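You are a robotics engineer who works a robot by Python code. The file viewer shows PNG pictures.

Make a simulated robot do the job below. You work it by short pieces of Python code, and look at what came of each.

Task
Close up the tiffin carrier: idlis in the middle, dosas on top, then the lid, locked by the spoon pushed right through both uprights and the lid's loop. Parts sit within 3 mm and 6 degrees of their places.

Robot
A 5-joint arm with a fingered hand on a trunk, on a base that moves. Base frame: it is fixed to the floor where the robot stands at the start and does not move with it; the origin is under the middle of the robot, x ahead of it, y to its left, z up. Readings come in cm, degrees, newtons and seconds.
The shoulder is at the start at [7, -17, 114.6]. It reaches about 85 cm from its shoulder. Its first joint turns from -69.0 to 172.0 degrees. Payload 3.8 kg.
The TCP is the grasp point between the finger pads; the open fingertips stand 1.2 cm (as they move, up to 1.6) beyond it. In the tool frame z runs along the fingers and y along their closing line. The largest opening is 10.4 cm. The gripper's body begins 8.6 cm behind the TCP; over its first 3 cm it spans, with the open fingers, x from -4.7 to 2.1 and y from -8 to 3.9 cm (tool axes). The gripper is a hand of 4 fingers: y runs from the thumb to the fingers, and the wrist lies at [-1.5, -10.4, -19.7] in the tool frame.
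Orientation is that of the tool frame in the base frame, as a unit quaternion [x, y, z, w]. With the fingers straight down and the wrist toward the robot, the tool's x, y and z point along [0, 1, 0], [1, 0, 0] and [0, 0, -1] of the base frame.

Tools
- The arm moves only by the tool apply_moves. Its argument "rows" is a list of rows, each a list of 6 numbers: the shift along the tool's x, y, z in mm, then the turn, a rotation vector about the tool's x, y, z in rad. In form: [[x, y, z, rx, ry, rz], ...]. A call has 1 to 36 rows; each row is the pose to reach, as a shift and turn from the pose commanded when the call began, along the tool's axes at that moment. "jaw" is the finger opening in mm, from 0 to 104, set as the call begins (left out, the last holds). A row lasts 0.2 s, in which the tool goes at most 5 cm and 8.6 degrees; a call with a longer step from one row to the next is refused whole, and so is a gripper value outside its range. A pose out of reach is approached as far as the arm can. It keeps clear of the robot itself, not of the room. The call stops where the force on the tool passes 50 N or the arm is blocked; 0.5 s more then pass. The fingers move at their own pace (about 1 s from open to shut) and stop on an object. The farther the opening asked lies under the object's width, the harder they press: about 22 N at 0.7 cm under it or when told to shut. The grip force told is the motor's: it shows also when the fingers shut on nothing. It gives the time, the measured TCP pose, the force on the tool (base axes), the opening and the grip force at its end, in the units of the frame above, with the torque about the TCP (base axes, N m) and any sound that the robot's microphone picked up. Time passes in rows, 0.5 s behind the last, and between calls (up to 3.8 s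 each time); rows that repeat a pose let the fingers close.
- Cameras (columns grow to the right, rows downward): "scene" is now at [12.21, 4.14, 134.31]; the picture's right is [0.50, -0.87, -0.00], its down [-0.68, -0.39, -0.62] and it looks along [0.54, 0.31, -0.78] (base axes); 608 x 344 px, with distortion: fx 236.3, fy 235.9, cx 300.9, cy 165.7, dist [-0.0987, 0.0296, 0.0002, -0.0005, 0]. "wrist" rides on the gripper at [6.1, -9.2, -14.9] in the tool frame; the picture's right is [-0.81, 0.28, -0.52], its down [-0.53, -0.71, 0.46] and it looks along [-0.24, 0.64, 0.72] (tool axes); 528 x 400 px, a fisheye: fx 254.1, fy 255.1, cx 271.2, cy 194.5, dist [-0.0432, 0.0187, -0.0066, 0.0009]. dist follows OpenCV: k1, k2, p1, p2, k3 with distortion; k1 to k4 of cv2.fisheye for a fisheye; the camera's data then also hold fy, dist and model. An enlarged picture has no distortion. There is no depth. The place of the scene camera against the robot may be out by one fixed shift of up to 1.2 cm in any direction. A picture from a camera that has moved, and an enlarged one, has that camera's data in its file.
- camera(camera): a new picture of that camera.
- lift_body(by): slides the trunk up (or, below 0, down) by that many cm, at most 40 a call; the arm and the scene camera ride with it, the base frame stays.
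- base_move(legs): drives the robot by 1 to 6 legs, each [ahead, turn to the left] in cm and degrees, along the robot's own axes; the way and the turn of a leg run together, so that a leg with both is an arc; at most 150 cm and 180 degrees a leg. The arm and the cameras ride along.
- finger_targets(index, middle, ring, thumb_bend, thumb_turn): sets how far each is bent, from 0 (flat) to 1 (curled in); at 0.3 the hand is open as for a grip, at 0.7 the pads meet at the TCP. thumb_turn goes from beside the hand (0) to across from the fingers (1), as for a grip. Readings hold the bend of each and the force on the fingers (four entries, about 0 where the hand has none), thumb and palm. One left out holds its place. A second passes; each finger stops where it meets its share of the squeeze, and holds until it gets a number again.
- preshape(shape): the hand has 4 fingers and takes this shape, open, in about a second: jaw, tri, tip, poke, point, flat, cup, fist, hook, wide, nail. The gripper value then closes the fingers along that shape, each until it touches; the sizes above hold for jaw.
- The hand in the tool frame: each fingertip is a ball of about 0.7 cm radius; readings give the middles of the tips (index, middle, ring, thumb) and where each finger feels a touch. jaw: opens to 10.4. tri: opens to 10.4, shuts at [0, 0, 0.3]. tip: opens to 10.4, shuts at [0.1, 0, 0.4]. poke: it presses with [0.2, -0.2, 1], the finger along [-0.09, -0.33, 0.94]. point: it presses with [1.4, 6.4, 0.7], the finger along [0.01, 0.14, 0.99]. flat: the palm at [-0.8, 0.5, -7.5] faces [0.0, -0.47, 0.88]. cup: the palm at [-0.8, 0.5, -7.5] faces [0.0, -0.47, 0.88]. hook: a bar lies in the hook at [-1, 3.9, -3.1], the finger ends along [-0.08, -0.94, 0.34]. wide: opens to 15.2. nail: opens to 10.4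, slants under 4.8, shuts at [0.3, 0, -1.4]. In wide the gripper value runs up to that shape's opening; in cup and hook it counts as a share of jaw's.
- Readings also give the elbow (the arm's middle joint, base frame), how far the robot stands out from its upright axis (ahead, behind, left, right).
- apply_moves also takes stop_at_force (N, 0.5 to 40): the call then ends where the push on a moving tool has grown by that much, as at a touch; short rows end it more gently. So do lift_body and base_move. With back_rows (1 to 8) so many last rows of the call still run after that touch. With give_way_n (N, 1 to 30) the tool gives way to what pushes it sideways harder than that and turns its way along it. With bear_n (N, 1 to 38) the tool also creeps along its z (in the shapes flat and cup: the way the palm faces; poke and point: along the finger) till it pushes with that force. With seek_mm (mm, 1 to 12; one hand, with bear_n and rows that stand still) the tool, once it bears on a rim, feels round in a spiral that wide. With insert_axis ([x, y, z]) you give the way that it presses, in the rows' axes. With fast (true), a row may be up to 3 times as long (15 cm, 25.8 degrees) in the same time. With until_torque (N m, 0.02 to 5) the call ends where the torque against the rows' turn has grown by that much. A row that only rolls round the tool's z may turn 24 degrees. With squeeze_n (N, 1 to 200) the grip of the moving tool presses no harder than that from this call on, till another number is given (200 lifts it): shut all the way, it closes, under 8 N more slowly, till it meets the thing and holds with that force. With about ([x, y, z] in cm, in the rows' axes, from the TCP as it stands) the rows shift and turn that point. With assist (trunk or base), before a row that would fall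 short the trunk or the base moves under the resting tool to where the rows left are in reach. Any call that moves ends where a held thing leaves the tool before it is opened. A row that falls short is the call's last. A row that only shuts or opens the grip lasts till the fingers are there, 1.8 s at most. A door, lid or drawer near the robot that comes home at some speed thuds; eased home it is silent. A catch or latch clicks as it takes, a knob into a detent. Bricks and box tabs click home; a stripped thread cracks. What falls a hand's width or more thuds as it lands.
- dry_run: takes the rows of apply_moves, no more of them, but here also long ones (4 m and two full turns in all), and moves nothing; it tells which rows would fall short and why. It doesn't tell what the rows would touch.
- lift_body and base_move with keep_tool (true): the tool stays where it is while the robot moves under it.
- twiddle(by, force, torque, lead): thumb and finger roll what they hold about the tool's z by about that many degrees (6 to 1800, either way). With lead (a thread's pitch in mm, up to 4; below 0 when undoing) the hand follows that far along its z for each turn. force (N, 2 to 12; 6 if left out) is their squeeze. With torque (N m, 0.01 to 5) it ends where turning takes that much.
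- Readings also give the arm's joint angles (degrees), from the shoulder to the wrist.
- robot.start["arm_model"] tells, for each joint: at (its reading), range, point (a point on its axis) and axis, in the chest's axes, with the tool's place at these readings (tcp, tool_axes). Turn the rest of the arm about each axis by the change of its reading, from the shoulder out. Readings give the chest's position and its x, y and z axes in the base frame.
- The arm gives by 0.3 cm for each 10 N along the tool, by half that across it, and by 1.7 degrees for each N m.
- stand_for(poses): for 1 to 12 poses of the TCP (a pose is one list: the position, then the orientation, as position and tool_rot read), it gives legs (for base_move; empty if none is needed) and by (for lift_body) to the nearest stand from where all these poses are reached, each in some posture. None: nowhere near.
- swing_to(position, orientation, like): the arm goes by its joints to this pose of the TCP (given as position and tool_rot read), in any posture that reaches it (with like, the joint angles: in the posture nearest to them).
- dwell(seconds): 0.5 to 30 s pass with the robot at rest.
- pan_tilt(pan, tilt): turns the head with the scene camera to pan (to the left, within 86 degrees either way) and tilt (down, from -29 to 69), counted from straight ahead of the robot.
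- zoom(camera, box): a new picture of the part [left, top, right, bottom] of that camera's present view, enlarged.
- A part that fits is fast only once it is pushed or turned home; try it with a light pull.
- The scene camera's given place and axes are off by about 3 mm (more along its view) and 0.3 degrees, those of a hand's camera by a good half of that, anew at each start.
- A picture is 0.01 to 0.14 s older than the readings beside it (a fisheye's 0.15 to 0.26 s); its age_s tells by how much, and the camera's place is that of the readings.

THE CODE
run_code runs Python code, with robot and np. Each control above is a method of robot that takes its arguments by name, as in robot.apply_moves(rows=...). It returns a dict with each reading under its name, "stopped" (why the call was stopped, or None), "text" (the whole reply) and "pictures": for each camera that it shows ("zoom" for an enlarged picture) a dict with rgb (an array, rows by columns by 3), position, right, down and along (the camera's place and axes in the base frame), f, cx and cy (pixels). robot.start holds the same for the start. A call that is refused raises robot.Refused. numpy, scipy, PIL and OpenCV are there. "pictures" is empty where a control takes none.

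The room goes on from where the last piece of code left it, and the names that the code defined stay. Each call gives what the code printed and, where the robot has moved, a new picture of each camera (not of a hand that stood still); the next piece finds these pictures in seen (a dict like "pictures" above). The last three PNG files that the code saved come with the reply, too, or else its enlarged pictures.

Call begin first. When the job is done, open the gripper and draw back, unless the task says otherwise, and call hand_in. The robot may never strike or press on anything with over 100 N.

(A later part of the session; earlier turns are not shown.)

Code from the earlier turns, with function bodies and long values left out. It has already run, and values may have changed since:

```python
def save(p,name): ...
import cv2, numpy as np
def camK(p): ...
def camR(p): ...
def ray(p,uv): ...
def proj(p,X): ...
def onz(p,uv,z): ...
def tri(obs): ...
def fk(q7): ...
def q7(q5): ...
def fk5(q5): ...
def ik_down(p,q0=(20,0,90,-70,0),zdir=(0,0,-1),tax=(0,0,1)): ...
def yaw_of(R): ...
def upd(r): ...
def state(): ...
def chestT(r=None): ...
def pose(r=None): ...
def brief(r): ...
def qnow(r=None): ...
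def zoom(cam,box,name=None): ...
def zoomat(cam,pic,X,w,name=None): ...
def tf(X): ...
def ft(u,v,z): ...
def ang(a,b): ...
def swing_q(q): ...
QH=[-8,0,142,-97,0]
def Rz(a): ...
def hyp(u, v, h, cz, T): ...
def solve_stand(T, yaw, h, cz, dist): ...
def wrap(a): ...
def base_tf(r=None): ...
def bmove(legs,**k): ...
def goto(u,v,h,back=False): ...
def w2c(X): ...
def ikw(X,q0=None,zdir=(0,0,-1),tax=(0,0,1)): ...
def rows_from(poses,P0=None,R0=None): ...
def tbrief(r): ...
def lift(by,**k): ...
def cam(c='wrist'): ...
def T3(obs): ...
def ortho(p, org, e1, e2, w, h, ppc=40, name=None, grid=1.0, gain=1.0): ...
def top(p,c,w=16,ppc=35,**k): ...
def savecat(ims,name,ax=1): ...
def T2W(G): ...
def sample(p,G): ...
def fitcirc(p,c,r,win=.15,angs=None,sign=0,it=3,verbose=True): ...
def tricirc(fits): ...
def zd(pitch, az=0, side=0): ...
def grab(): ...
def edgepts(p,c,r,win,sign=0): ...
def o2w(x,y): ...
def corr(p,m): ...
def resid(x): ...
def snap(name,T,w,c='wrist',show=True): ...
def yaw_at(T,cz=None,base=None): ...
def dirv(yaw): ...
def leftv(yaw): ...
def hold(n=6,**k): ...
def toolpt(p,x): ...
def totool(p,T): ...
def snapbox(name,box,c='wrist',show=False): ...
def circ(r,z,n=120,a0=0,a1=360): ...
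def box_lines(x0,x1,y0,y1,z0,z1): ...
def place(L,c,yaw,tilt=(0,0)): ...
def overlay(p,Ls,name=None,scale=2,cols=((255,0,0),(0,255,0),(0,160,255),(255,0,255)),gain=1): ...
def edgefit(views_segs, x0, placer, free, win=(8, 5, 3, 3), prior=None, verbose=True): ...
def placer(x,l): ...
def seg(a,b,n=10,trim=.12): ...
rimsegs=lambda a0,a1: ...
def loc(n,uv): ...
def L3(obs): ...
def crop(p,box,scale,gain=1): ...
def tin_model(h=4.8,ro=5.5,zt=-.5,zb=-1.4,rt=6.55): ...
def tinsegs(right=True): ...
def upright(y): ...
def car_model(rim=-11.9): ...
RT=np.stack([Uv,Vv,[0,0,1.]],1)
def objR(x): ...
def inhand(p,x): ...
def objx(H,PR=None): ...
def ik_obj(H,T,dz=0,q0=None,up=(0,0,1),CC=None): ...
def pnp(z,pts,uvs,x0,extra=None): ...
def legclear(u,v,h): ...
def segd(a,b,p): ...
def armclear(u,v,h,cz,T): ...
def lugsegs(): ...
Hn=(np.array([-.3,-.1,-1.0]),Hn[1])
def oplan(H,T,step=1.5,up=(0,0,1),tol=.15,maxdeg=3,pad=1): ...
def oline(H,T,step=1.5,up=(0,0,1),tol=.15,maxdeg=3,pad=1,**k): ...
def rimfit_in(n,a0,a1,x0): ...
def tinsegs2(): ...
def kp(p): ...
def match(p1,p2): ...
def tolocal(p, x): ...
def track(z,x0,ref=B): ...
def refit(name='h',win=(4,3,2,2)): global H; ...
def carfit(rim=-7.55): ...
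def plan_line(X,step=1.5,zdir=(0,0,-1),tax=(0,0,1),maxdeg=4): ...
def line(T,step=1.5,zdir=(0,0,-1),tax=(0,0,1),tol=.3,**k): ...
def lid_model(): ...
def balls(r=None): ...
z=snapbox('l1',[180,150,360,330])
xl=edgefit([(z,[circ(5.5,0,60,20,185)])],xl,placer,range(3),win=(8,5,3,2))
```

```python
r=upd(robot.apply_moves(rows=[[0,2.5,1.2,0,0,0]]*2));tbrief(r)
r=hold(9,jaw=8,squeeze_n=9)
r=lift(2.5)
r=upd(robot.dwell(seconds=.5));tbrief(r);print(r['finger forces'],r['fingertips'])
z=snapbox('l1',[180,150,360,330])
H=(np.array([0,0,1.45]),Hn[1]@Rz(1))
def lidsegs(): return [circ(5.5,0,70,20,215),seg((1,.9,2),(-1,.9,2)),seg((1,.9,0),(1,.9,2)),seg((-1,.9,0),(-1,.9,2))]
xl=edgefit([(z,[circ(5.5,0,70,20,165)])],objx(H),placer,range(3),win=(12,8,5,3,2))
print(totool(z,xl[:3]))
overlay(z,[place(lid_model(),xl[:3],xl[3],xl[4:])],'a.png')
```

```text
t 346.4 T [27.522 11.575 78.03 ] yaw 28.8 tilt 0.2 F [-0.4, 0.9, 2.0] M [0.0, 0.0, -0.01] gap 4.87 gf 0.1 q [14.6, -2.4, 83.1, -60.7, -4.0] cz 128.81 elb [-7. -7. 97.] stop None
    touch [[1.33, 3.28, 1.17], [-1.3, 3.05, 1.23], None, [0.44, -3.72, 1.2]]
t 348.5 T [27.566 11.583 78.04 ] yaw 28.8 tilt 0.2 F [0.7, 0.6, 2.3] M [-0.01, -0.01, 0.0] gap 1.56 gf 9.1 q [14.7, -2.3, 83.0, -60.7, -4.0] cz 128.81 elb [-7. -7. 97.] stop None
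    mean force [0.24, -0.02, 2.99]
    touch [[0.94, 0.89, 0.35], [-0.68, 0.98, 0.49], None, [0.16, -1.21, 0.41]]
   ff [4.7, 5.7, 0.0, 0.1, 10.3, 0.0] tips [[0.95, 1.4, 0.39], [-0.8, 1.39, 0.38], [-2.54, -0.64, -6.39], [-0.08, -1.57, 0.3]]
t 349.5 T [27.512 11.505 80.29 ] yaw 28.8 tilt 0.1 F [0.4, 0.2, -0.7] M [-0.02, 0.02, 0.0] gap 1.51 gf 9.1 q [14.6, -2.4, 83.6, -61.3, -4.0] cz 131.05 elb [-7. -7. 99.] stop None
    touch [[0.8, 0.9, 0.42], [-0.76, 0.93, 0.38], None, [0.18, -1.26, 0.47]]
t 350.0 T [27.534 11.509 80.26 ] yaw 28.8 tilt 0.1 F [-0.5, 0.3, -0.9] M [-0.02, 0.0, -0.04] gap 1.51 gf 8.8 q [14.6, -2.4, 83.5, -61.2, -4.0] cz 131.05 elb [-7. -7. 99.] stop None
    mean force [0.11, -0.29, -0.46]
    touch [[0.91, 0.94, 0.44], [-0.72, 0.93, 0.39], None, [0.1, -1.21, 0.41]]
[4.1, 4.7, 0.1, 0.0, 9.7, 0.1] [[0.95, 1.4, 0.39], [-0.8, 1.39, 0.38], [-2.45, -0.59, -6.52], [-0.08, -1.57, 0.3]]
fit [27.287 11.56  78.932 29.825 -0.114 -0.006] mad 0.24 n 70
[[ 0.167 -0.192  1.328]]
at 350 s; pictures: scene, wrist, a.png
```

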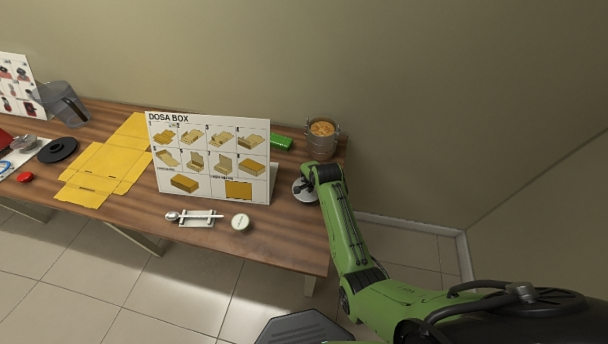

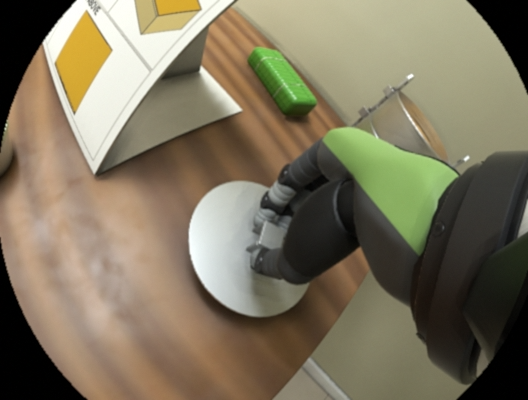

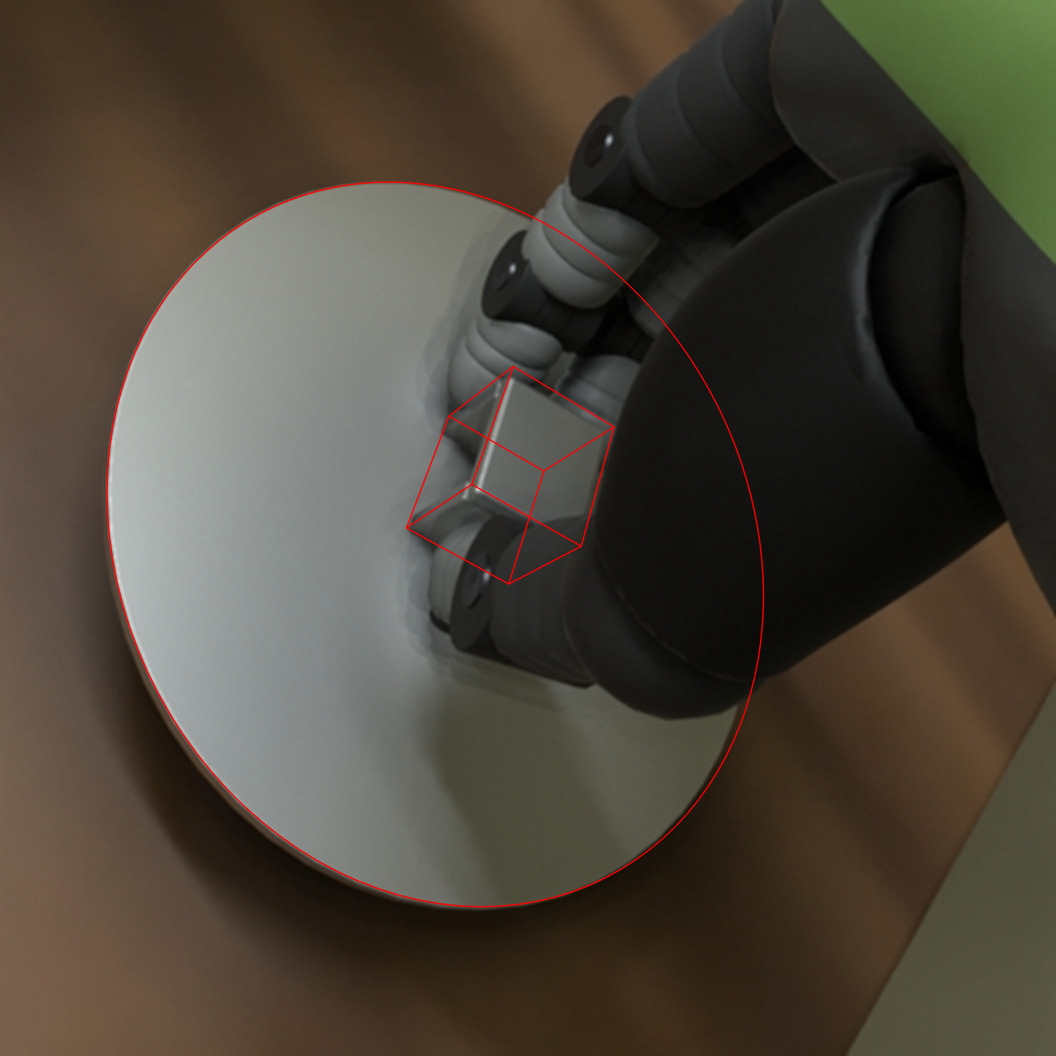

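```python
def lidsegs(): return [circ(5.5,0,60,25,150),circ(5.5,0,25,195,245),seg((.95,.85,2),(-.95,.85,2),14),seg((1,.85,2),(1,-.7,2),10)]
def lidfit(name='l1',win=(6,4,3,2)):
    global H
    z=snapbox(name,[180,150,360,330]);x0=objx(H)
    x=edgefit([(z,lidsegs()[:2])],x0,placer,[0,1,2,4,5],win=win,prior=[1,1,.2,1,3,3])
    H=inhand(z,x);print('  in hand',H[0]);return z,x
H=inhand(z,xl)
r=lift(12)
r=oline(H,(25,9,98),step=1.2)
z,xl=lidfit()
savecat([top(z,xl[:3]+[0,0,2],w=4,ppc=150,grid=.5,gain=1.5)],'b.png')
overlay(z,[place(lid_model(),xl[:3],xl[3],xl[4:])],'a.png',gain=1.4)
C,CR=chestT()
for dh in (18,20,22,24):
    print(dh,[ik_obj(H,(48.15,10.55,94),dz,CC=(C,Rz(dh)@CR))[3][3].round(1) for dz in (-14,-10,-6,-2)])
```

```text
t 352.0 T [27.554 11.499 92.2  ] yaw 28.8 tilt 0.1 F [0.4, 0.2, -1.4] M [-0.02, -0.01, -0.02] gap 1.55 gf 8.4 q [14.7, -2.3, 83.3, -61.0, -4.0] cz 143.13 elb [ -7.  -7. 111.] stop None
    touch [[0.87, 0.9, 0.45], [-0.7, 0.93, 0.41], None, [0.17, -1.18, 0.48]]
t 353.8 T [25.255  8.988 99.57 ] yaw 26.8 tilt 0.2 F [-0.5, -0.9, -0.1] M [0.02, -0.03, 0.04] gap 1.55 gf 9.0 q [11.5, -1.1, 102.5, -77.2, -1.8] cz 143.13 elb [ -8.  -9. 110.] stop None
    touch [[0.92, 0.88, 0.43], [-0.71, 0.92, 0.29], None, [0.08, -1.15, 0.29]]
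   obj [25.003  9.047 98.243 27.759 -0.017  0.229]
fit [25.072  8.961 98.093 27.759  1.051  0.487] mad 0.09 n 90
  in hand [ 0.059 -0.169  1.477]
18 [np.float64(-0.2), np.float64(1.1), np.float64(2.8), np.float64(4.8)]
20 [np.float64(-3.1), np.float64(-1.7), np.float64(0.2), np.float64(2.5)]
22 [np.float64(-6.3), np.float64(-4.7), np.float64(-2.6), np.float64(0.1)]
24 [np.float64(-9.8), np.float64(-8.0), np.float64(-5.6), np.float64(-2.6)]
at 354 s; pictures: scene, wrist, b.png, a.png
```

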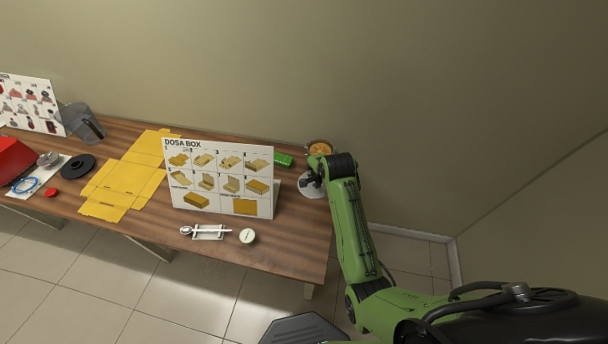

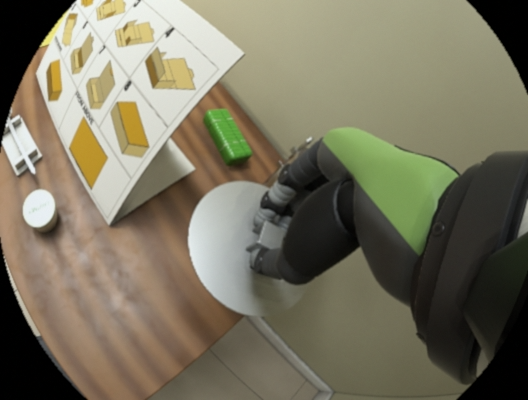

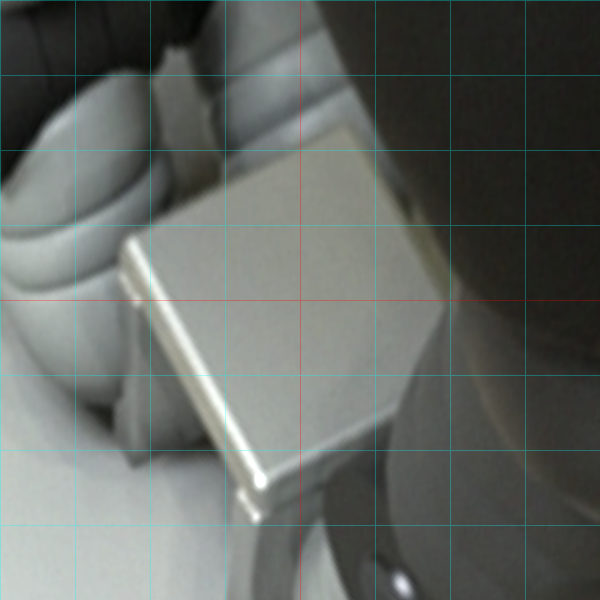

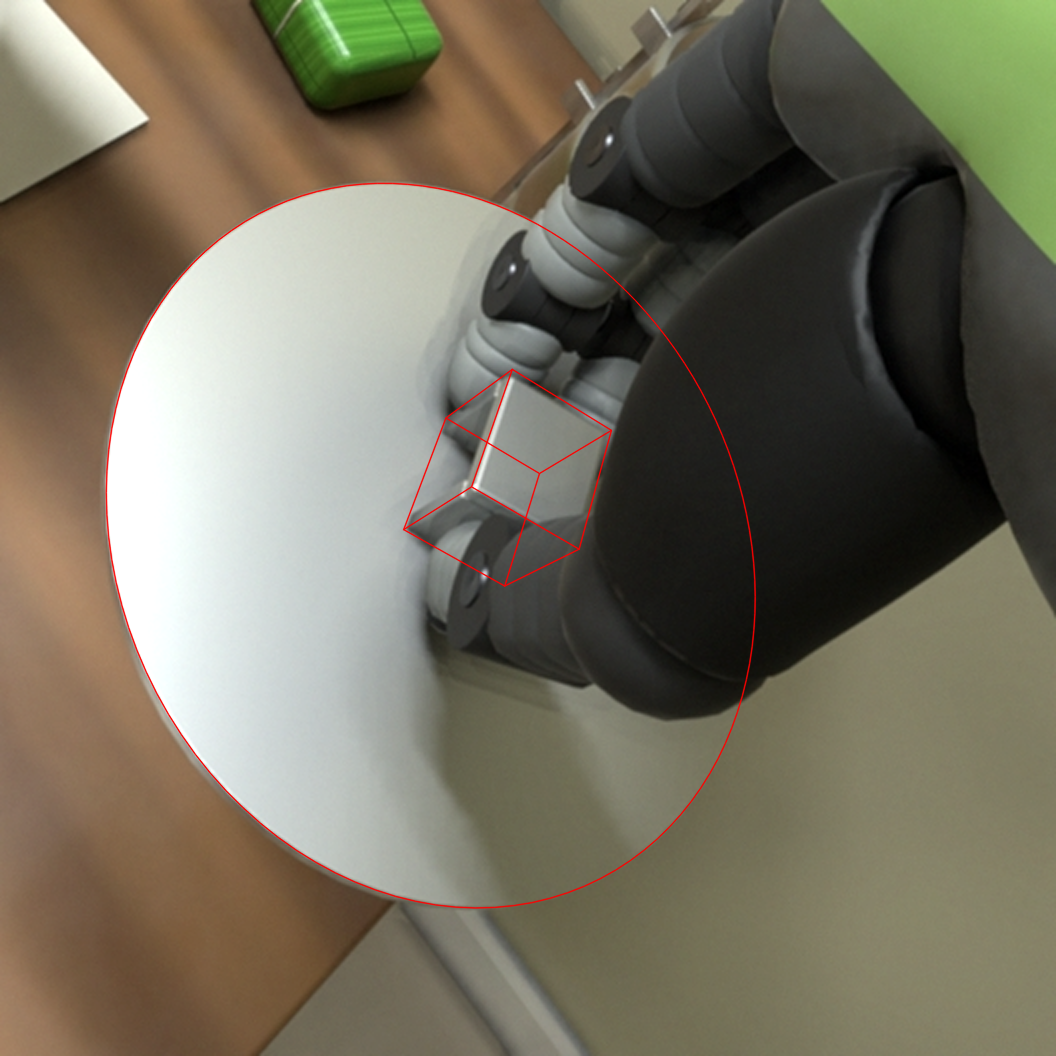

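```python
r=oline(H,(35,-18,100),step=1.5)
r=bmove([[0,22]])
print(objx(H))
z,xl=lidfit()
for dz in (-18,-16,-14,-12,-10):
    q,e,PR,x,el=ik_obj(H,(48.15,10.55,94.3),dz);print(dz,q.round(0),round(e,2),x,el)
z2=snap('c4',(48.15,10.55,89),150,show=False)
M=place(car_model(-3.0),[48.15,10.55,92.75],-6.3)
overlay(z2,[M],'a.png',gain=1.4)
```

```text
t 358.3 T [ 34.995 -18.169 101.3  ] yaw -31.0 tilt 0.9 F [0.7, -0.8, 0.0] M [0.0, 0.03, -0.01] gap 1.65 gf 6.1 q [13.6, 31.0, 93.1, -85.3, 54.0] cz 143.13 elb [ -0. -25. 115.] stop None
    touch [[0.89, 0.76, 0.38], [-0.65, 0.91, 0.41], None, [-0.07, -1.2, 0.38]]
   obj [ 34.879 -18.055  99.821 -30.034   0.237  -0.147]
t 360.1 P [ 74.28  30.65 101.4 ] yaw 44.1 tilt 1.0 F [0.2, 0.5, -0.9] M [0.03, 0.0, -0.02] gap 1.38 gf 9.2 q [13.4, 31.1, 93.3, -85.4, 54.0] base [40.46, -27.58, 100.0] chestz 143.13 stop None
    touch [[0.91, 0.81, 0.39], [-0.73, 0.94, 0.44], None, [0.01, -1.02, 0.29]]
   base(table) [-29.94  -0.71  47.2 ] chest [-29.998  -0.837 143.13 ]
[36.736  7.618 99.92  -7.696  0.154 -0.234]
fit [36.728  7.558 99.876 -7.696 -1.744 -0.987] mad 0.23 n 90
  in hand [-0.001 -0.169  1.522]
-18 [ 43.  32.  69. -88.  42.] 0.0 [ 48.15   10.55   94.3   -11.177  -0.     -0.   ] [ 15.255  -3.56  106.137]
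-16 [ 41.  32.  68. -85.  43.] 0.0 [ 48.15   10.55   94.3   -10.853  -0.      0.   ] [ 14.813  -3.732 107.468]
-14 [ 40.  31.  66. -82.  44.] 0.0 [ 48.15   10.55   94.3   -10.342   0.     -0.   ] [ 14.388  -3.86  108.863]
-12 [ 39.  31.  64. -79.  44.] 0.0 [48.15  10.55  94.3   -9.653  0.    -0.   ] [ 13.987  -3.936 110.323]
-10 [ 38.  30.  62. -76.  44.] 0.0 [48.15  10.55  94.3   -8.798  0.    -0.   ] [ 13.617  -3.951 111.853]
at 360 s; pictures: scene, wrist, a.png
```

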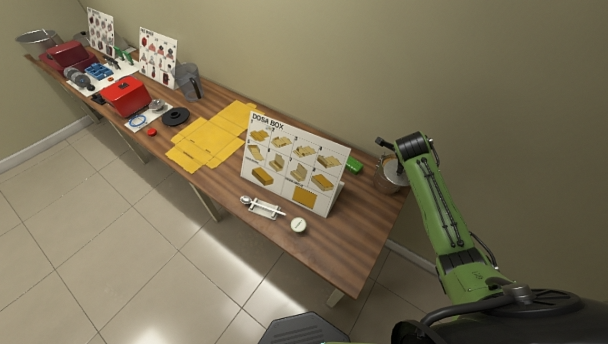

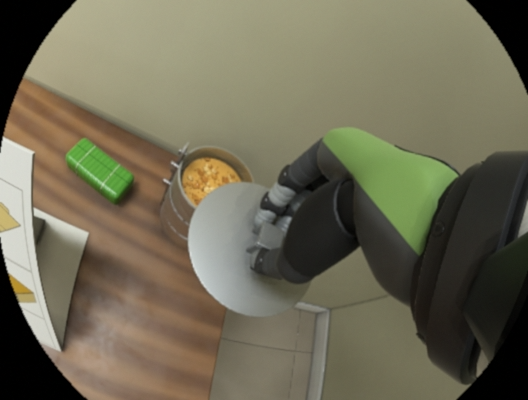

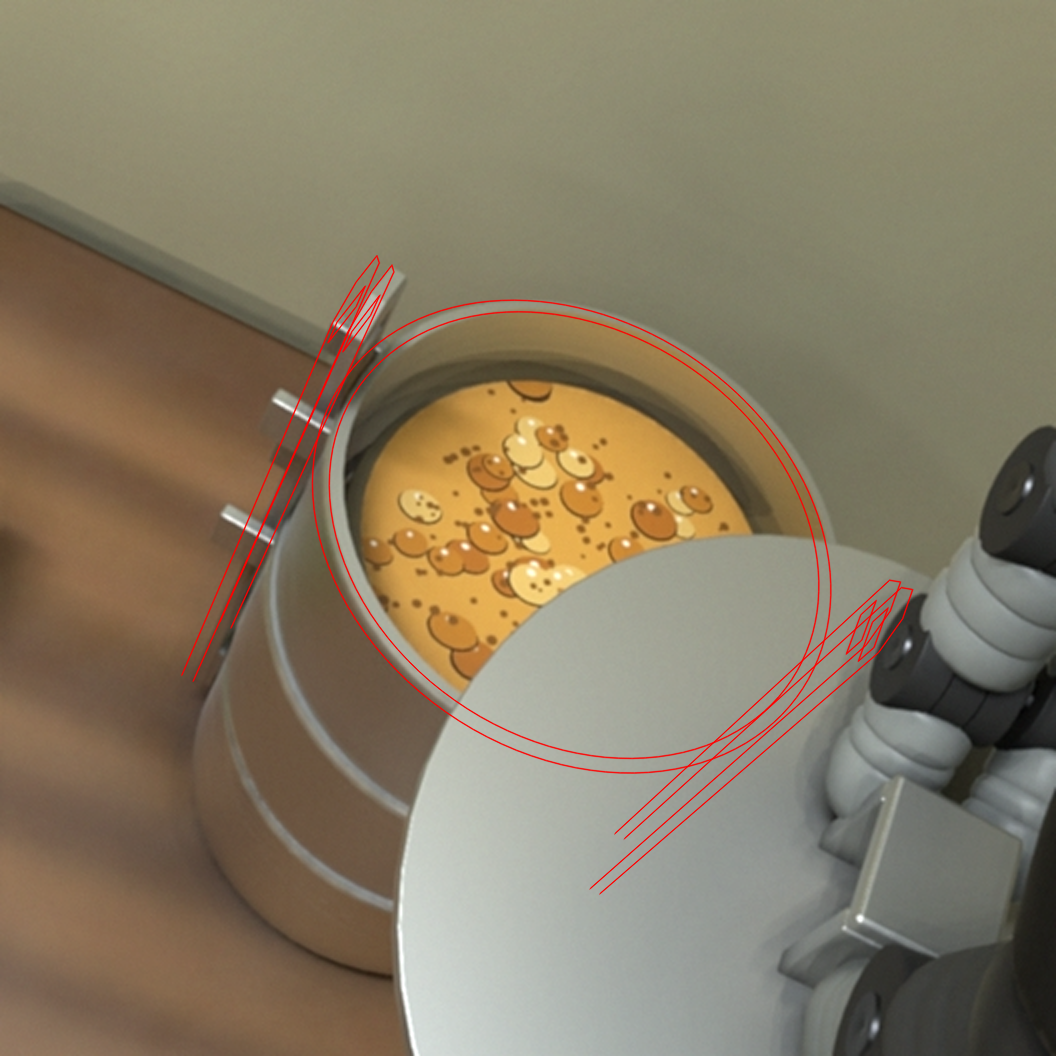

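```python
xt=track(z2,np.array([48.15,10.3,89.75,-6.5,0,0]))
xt2=edgefit([(z2,rimsegs(-40,170))],xt,placer,range(3),win=(3,2,2))
xl=edgefit([(z,lidsegs()[:2])],xl,placer,[0,1,2,4,5],win=(3,2,2))
xl0=edgefit([(z,lidsegs()[:2])],np.r_[xl[:4],0,0],placer,[0,1,2],win=(4,3,2,2))
overlay(z,[place(lid_model(),xl[:3],xl[3],xl[4:]),place(lid_model(),xl0[:3],xl0[3],xl0[4:])],'a.png',gain=1.4)
savecat([top(z,xl[:3]+[0,0,2],w=4,ppc=150,grid=.5,gain=1.5)],'b.png')
```

```text
track [48.26  10.328 89.842 -6.717 -0.082  0.225] 145 mad 0.09
fit [48.184 10.341 89.925 -6.717 -0.082  0.225] mad 0.27 n 80
fit [36.728  7.558 99.875 -7.696 -1.726 -0.96 ] mad 0.25 n 85
fit [36.705  7.575 99.823 -7.696  0.     0.   ] mad 0.24 n 83
at 360 s; pictures: a.png, b.png
```

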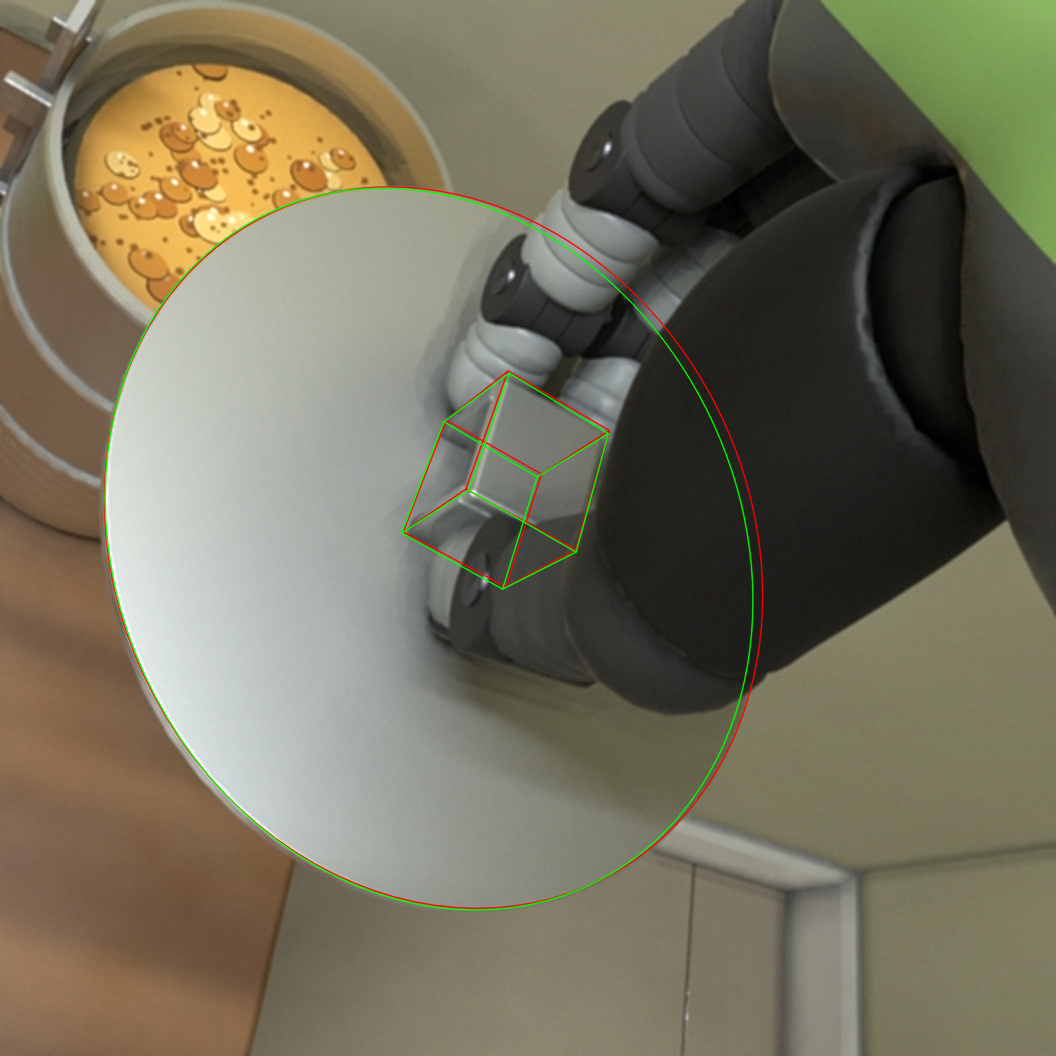

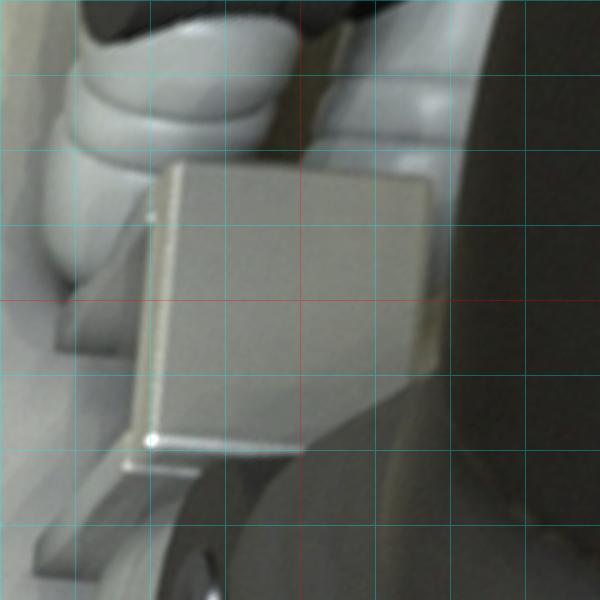

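```python
H=inhand(z,np.r_[xl0[:3],-5.4,0,0])
TG=np.array([48.2,10.35])
best=None
for dz in (-20,-18,-16,-14,-12,-10):
    q,e,PR,x,el=ik_obj(H,(*TG,94.2),dz);print(dz,q.round(0),round(e,2),x,el)
    if best is None or abs(x[3]+6.4)<best[0]: best=(abs(x[3]+6.4),dz)
dz=max(best[1],-16)
r=oline(H,(*TG,94.2-dz),step=1.0,pad=2)
r=lift(dz)
def lidfit(name='l1',win=(6,4,3,2)):
    global H
    z=snapbox(name,[180,150,360,330]);x0=objx(H)
    x=edgefit([(z,lidsegs()[:2])],x0,placer,[0,1,2],win=win)
    H=inhand(z,x);print('  in hand',H[0]);return z,x
z,xl=lidfit()
z2=snapbox('c2',[150,170,290,340])
M=place(car_model(-3.0),[*TG,92.8],-6.4)
overlay(z2,[M,place(lid_model(),xl[:3],xl[3],xl[4:])],'a.png',gain=1.4)
zs=snap('s1',(48.2,10.3,91),70,c='scene')
```

```text
-20 [ 44.  33.  71. -90.  38.] 0.0 [48.2   10.35  94.2   -5.823 -0.     0.   ] [ 15.598  -3.567 104.652]
-18 [ 42.  32.  70. -87.  39.] 0.0 [48.2   10.35  94.2   -5.645 -0.     0.   ] [ 15.14   -3.786 105.925]
-16 [ 41.  32.  69. -84.  40.] 0.0 [48.2   10.35  94.2   -5.277  0.    -0.   ] [ 14.692  -3.965 107.259]
-14 [ 39.  32.  67. -81.  40.] 0.0 [48.2   10.35  94.2   -4.729  0.     0.   ] [ 14.26   -4.099 108.655]
-12 [ 38.  31.  65. -78.  40.] 0.0 [48.2   10.35  94.2   -4.012 -0.     0.   ] [ 13.853  -4.179 110.116]
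-10 [ 37.  31.  63. -74.  40.] 0.0 [48.2   10.35  94.2   -3.139  0.    -0.   ] [ 13.477  -4.199 111.645]
t 363.7 T [ 48.453  10.363 111.76 ] yaw -8.6 tilt 1.0 F [-1.0, 0.6, -0.4] M [0.0, 0.0, -0.02] gap 1.62 gf 6.3 q [41.0, 31.9, 68.5, -84.1, 39.6] cz 143.13 elb [ 15.  -4. 123.] stop None
    mean force [0.15, -0.23, -0.52]
    touch [[0.8, 0.82, 0.43], [-0.72, 0.83, 0.42], None, [-0.03, -1.13, 0.35]]
   obj [ 48.27   10.379 110.184  -5.295  -0.039   0.109]
t 366.2 T [48.459 10.405 95.74 ] yaw -8.6 tilt 1.0 F [-1.1, 1.7, -0.6] M [0.02, -0.01, 0.0] gap 1.47 gf 8.9 q [40.8, 31.9, 68.6, -84.2, 39.7] cz 127.16 elb [ 15.  -4. 107.] stop None
    touch [[0.78, 0.85, 0.36], [-0.69, 0.93, 0.37], None, [0.01, -1.07, 0.31]]
fit [48.303 10.471 94.293 -5.294 -0.001  0.001] mad 0.25 n 85
  in hand [ 0.064 -0.177  1.445]
at 366 s; pictures: scene, wrist, a.png, s1.png
```

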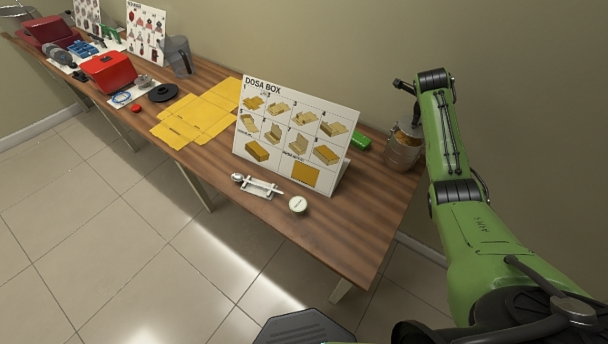

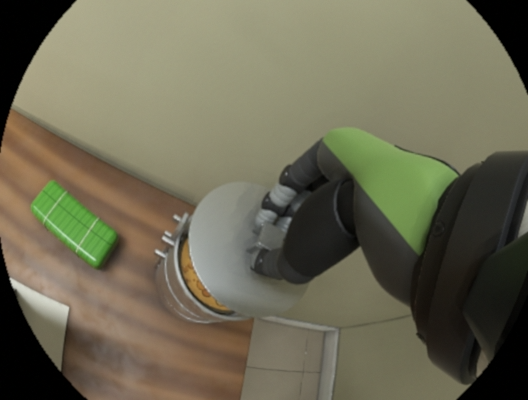

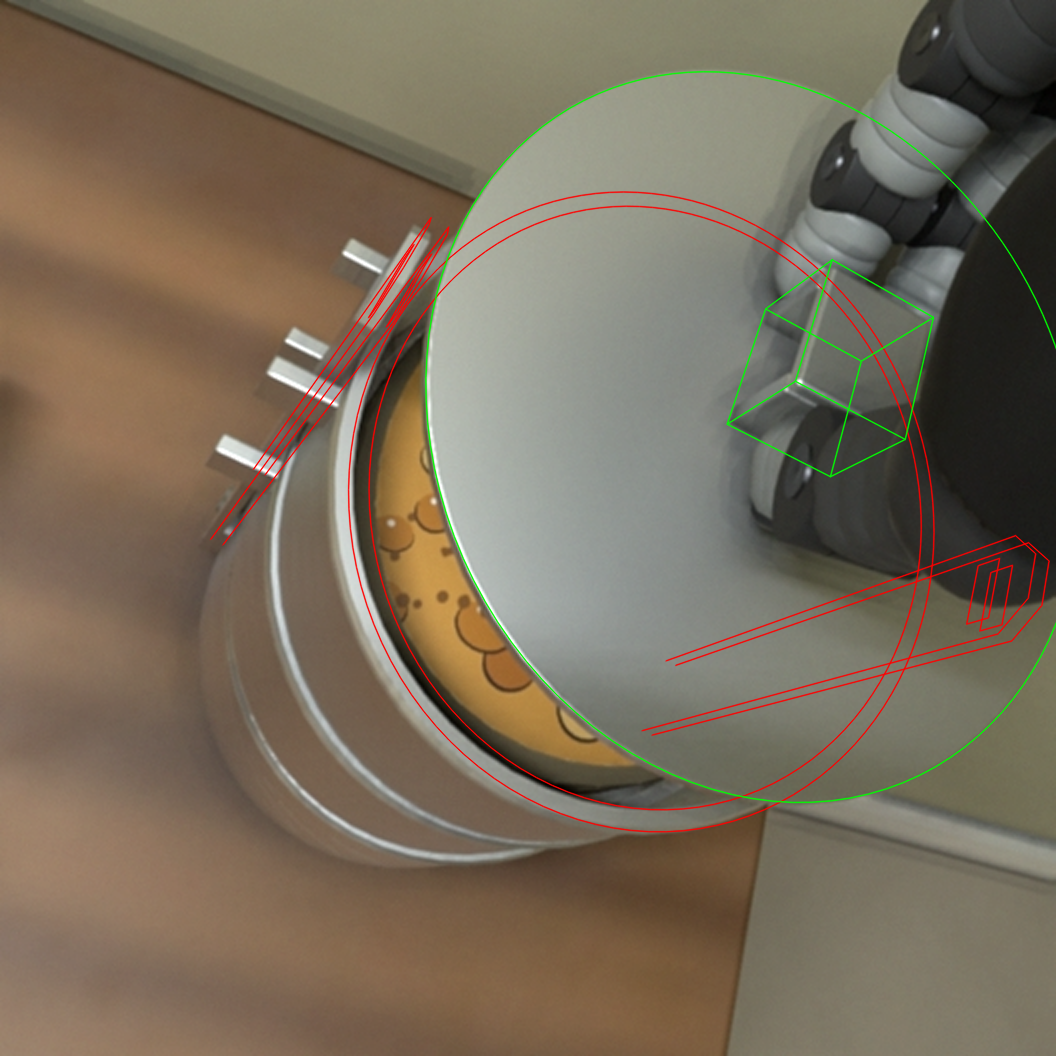

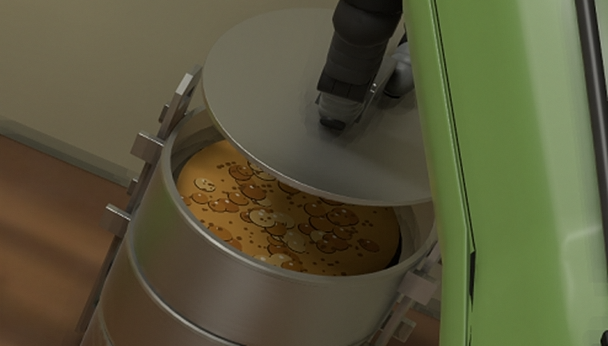

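```python
def rimfind(z2,c,zr,a0=105,a1=215,span=.5,free=(0,1)):
    best=None;A=circ(1,0,40,a0-6,a1-6)
    for du in np.arange(-span,span+.01,.05):
        for dv in np.arange(-span,span+.01,.05):
            cc=np.array([c[0]+du,c[1]+dv,zr])
            s=(sample(z2,cc+A*5.29)[0]-sample(z2,cc+A*5.11)[0]).sum(1).mean()
            if best is None or s>best[0]: best=(s,cc)
    return edgefit([(z2,[circ(5.2,0,50,a0,a1)])],np.r_[best[1],-6.4,0,0],placer,list(free),win=(3,2,2))
xr=rimfind(z2,TG,89.85);xr3=rimfind(z2,TG,89.85,free=(0,1,2))
print('lid-rim',xl[:3]-xr[:3],xl[:3]-xr3[:3])
overlay(z2,[place(car_model(-3.0),xr[:3]+[0,0,3],-6.4)],'a.png',gain=1.4)
```

```text
fit [48.162 10.594 89.85  -6.4    0.     0.   ] mad 0.13 n 50
fit [48.135 10.631 90.02  -6.4    0.     0.   ] mad 0.08 n 49
lid-rim [ 0.14  -0.124  4.443] [ 0.168 -0.16   4.273]
at 366 s; pictures: a.png
```

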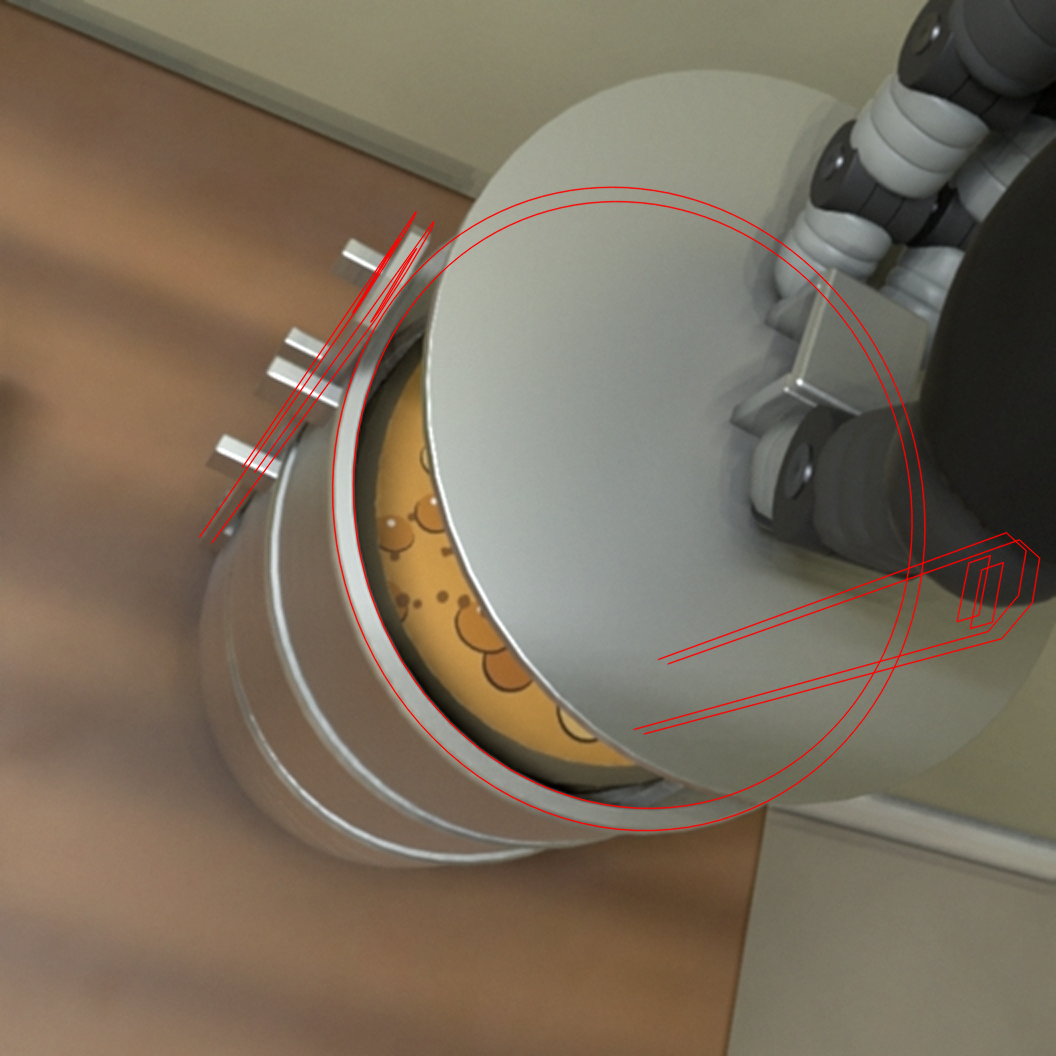

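```python
x=objx(H)
r=oline(H,x[:3]+[-.15,.1,0],up=RT.T@objR(x)[:,2],pad=2)
r=lift(-2.8,stop_at_force=3)
z,xl=lidfit()
z2=snapbox('c2',[160,170,300,340])
xr=rimfind(z2,xr,89.9,125,200);print('lid-rim',xl[:3]-xr[:3])
overlay(z2,[place(car_model(-3.0),xr[:3]+[0,0,3],-6.4),place(lid_model(),xl[:3],xl[3],xl[4:])],'a.png',gain=1.4)
zs=snap('s1',(48.2,10.3,91),60,c='scene')
```

```text
t 367.0 T [48.192 10.542 95.8  ] yaw -8.6 tilt 0.9 F [0.1, -0.3, -1.3] M [0.02, 0.01, -0.04] gap 1.51 gf 9.3 q [40.6, 31.8, 69.1, -84.4, 39.9] cz 127.15 elb [ 14.  -4. 107.] stop None
    mean force [0.28, -0.13, -0.27]
    touch [[0.88, 0.82, 0.43], [-0.65, 0.9, 0.43], None, [-0.02, -1.1, 0.34]]
   obj [48.032 10.609 94.353 -5.295  0.069  0.147]
t 369.4 T [48.158 10.554 92.83 ] yaw -8.6 tilt 0.9 F [0.1, -0.4, -0.5] M [-0.01, 0.03, 0.01] gap 1.51 gf 9.1 q [40.5, 31.8, 69.2, -84.5, 39.9] cz 124.38 elb [ 15.  -4. 104.] stop None
    touch [[0.94, 0.73, 0.4], [-0.72, 0.91, 0.37], None, [-0.07, -1.14, 0.3]]
fit [48.158 10.654 91.384 -5.295  0.069  0.147] mad 0.26 n 84
  in hand [ 0.12  -0.024  1.444]
fit [48.224 10.677 89.9   -6.4    0.     0.   ] mad 0.19 n 40
lid-rim [-0.066 -0.024  1.484]
at 369 s; pictures: scene, wrist, a.png, s1.png
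```

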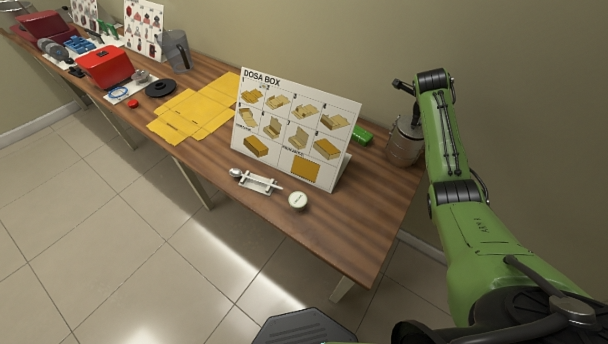

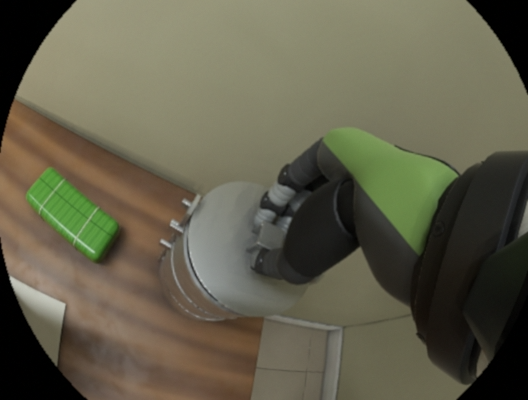

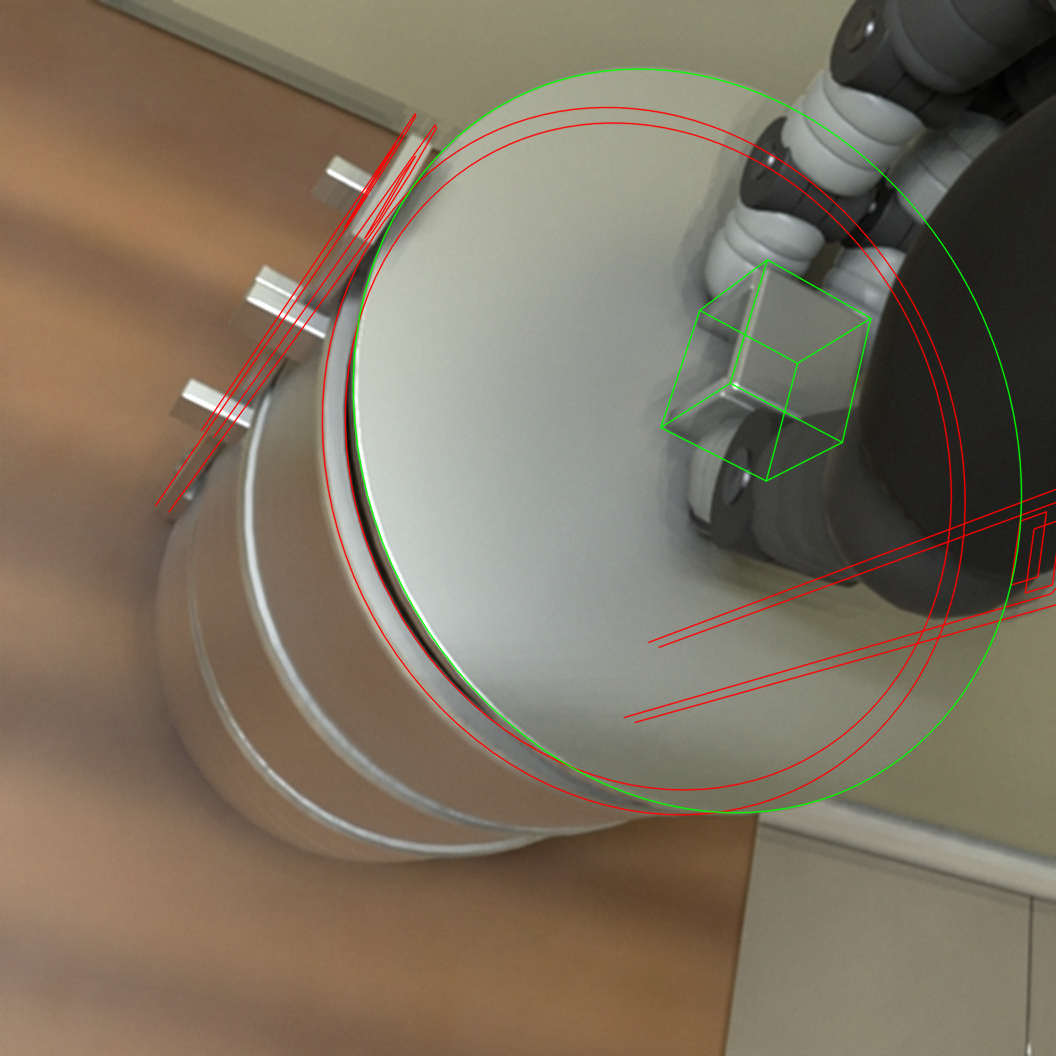

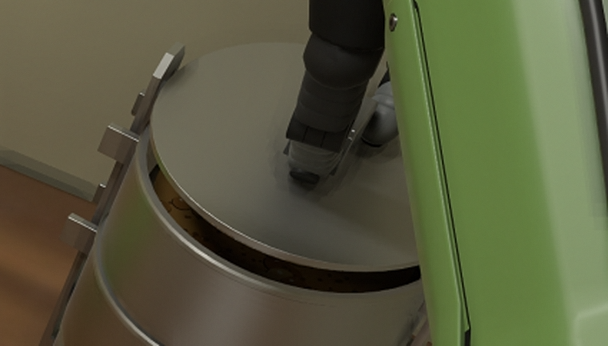

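```python
r=lift(-1.9,stop_at_force=4)
r=upd(robot.dwell(seconds=.5));tbrief(r);print(objx(H))
z,xl=lidfit()
z2=snapbox('c2',[160,170,300,340])
overlay(z2,[],'a.png',gain=1.4)
zs=snap('s1',(48.2,10.3,90),60,c='scene')
```

```text
t 371.2 T [48.266 10.51  91.56 ] yaw -8.6 tilt 0.9 F [-0.1, -0.9, 1.0] M [0.02, 0.01, 0.0] gap 1.45 gf 6.2 q [40.8, 31.8, 69.0, -84.5, 39.8] cz 122.78 elb [ 15.  -4. 103.] stop the force on the tool changed by as much as was asked; the commanded pose is now the measured one
    touch [[0.93, 0.87, 0.42], [-0.61, 0.91, 0.37], None, [0.11, -1.25, 0.36]]
t 371.7 T [48.26  10.518 91.55 ] yaw -8.4 tilt 0.9 F [0.0, -0.8, 0.4] M [-0.03, 0.02, 0.0] gap 1.45 gf 7.2 q [40.8, 31.8, 69.0, -84.5, 39.8] cz 122.78 elb [ 15.  -4. 103.] stop None
    mean force [0.51, -0.21, 0.99]
    touch [[1.01, 0.87, 0.41], [-0.62, 0.92, 0.38], None, [0.18, -1.31, 0.41]]
[48.26  10.618 90.104 -5.145  0.069  0.148]
fit [48.176 10.587 90.083 -5.145  0.069  0.148] mad 0.25 n 82
  in hand [ 0.077 -0.103  1.465]
at 372 s; pictures: scene, wrist, a.png, s1.png
```

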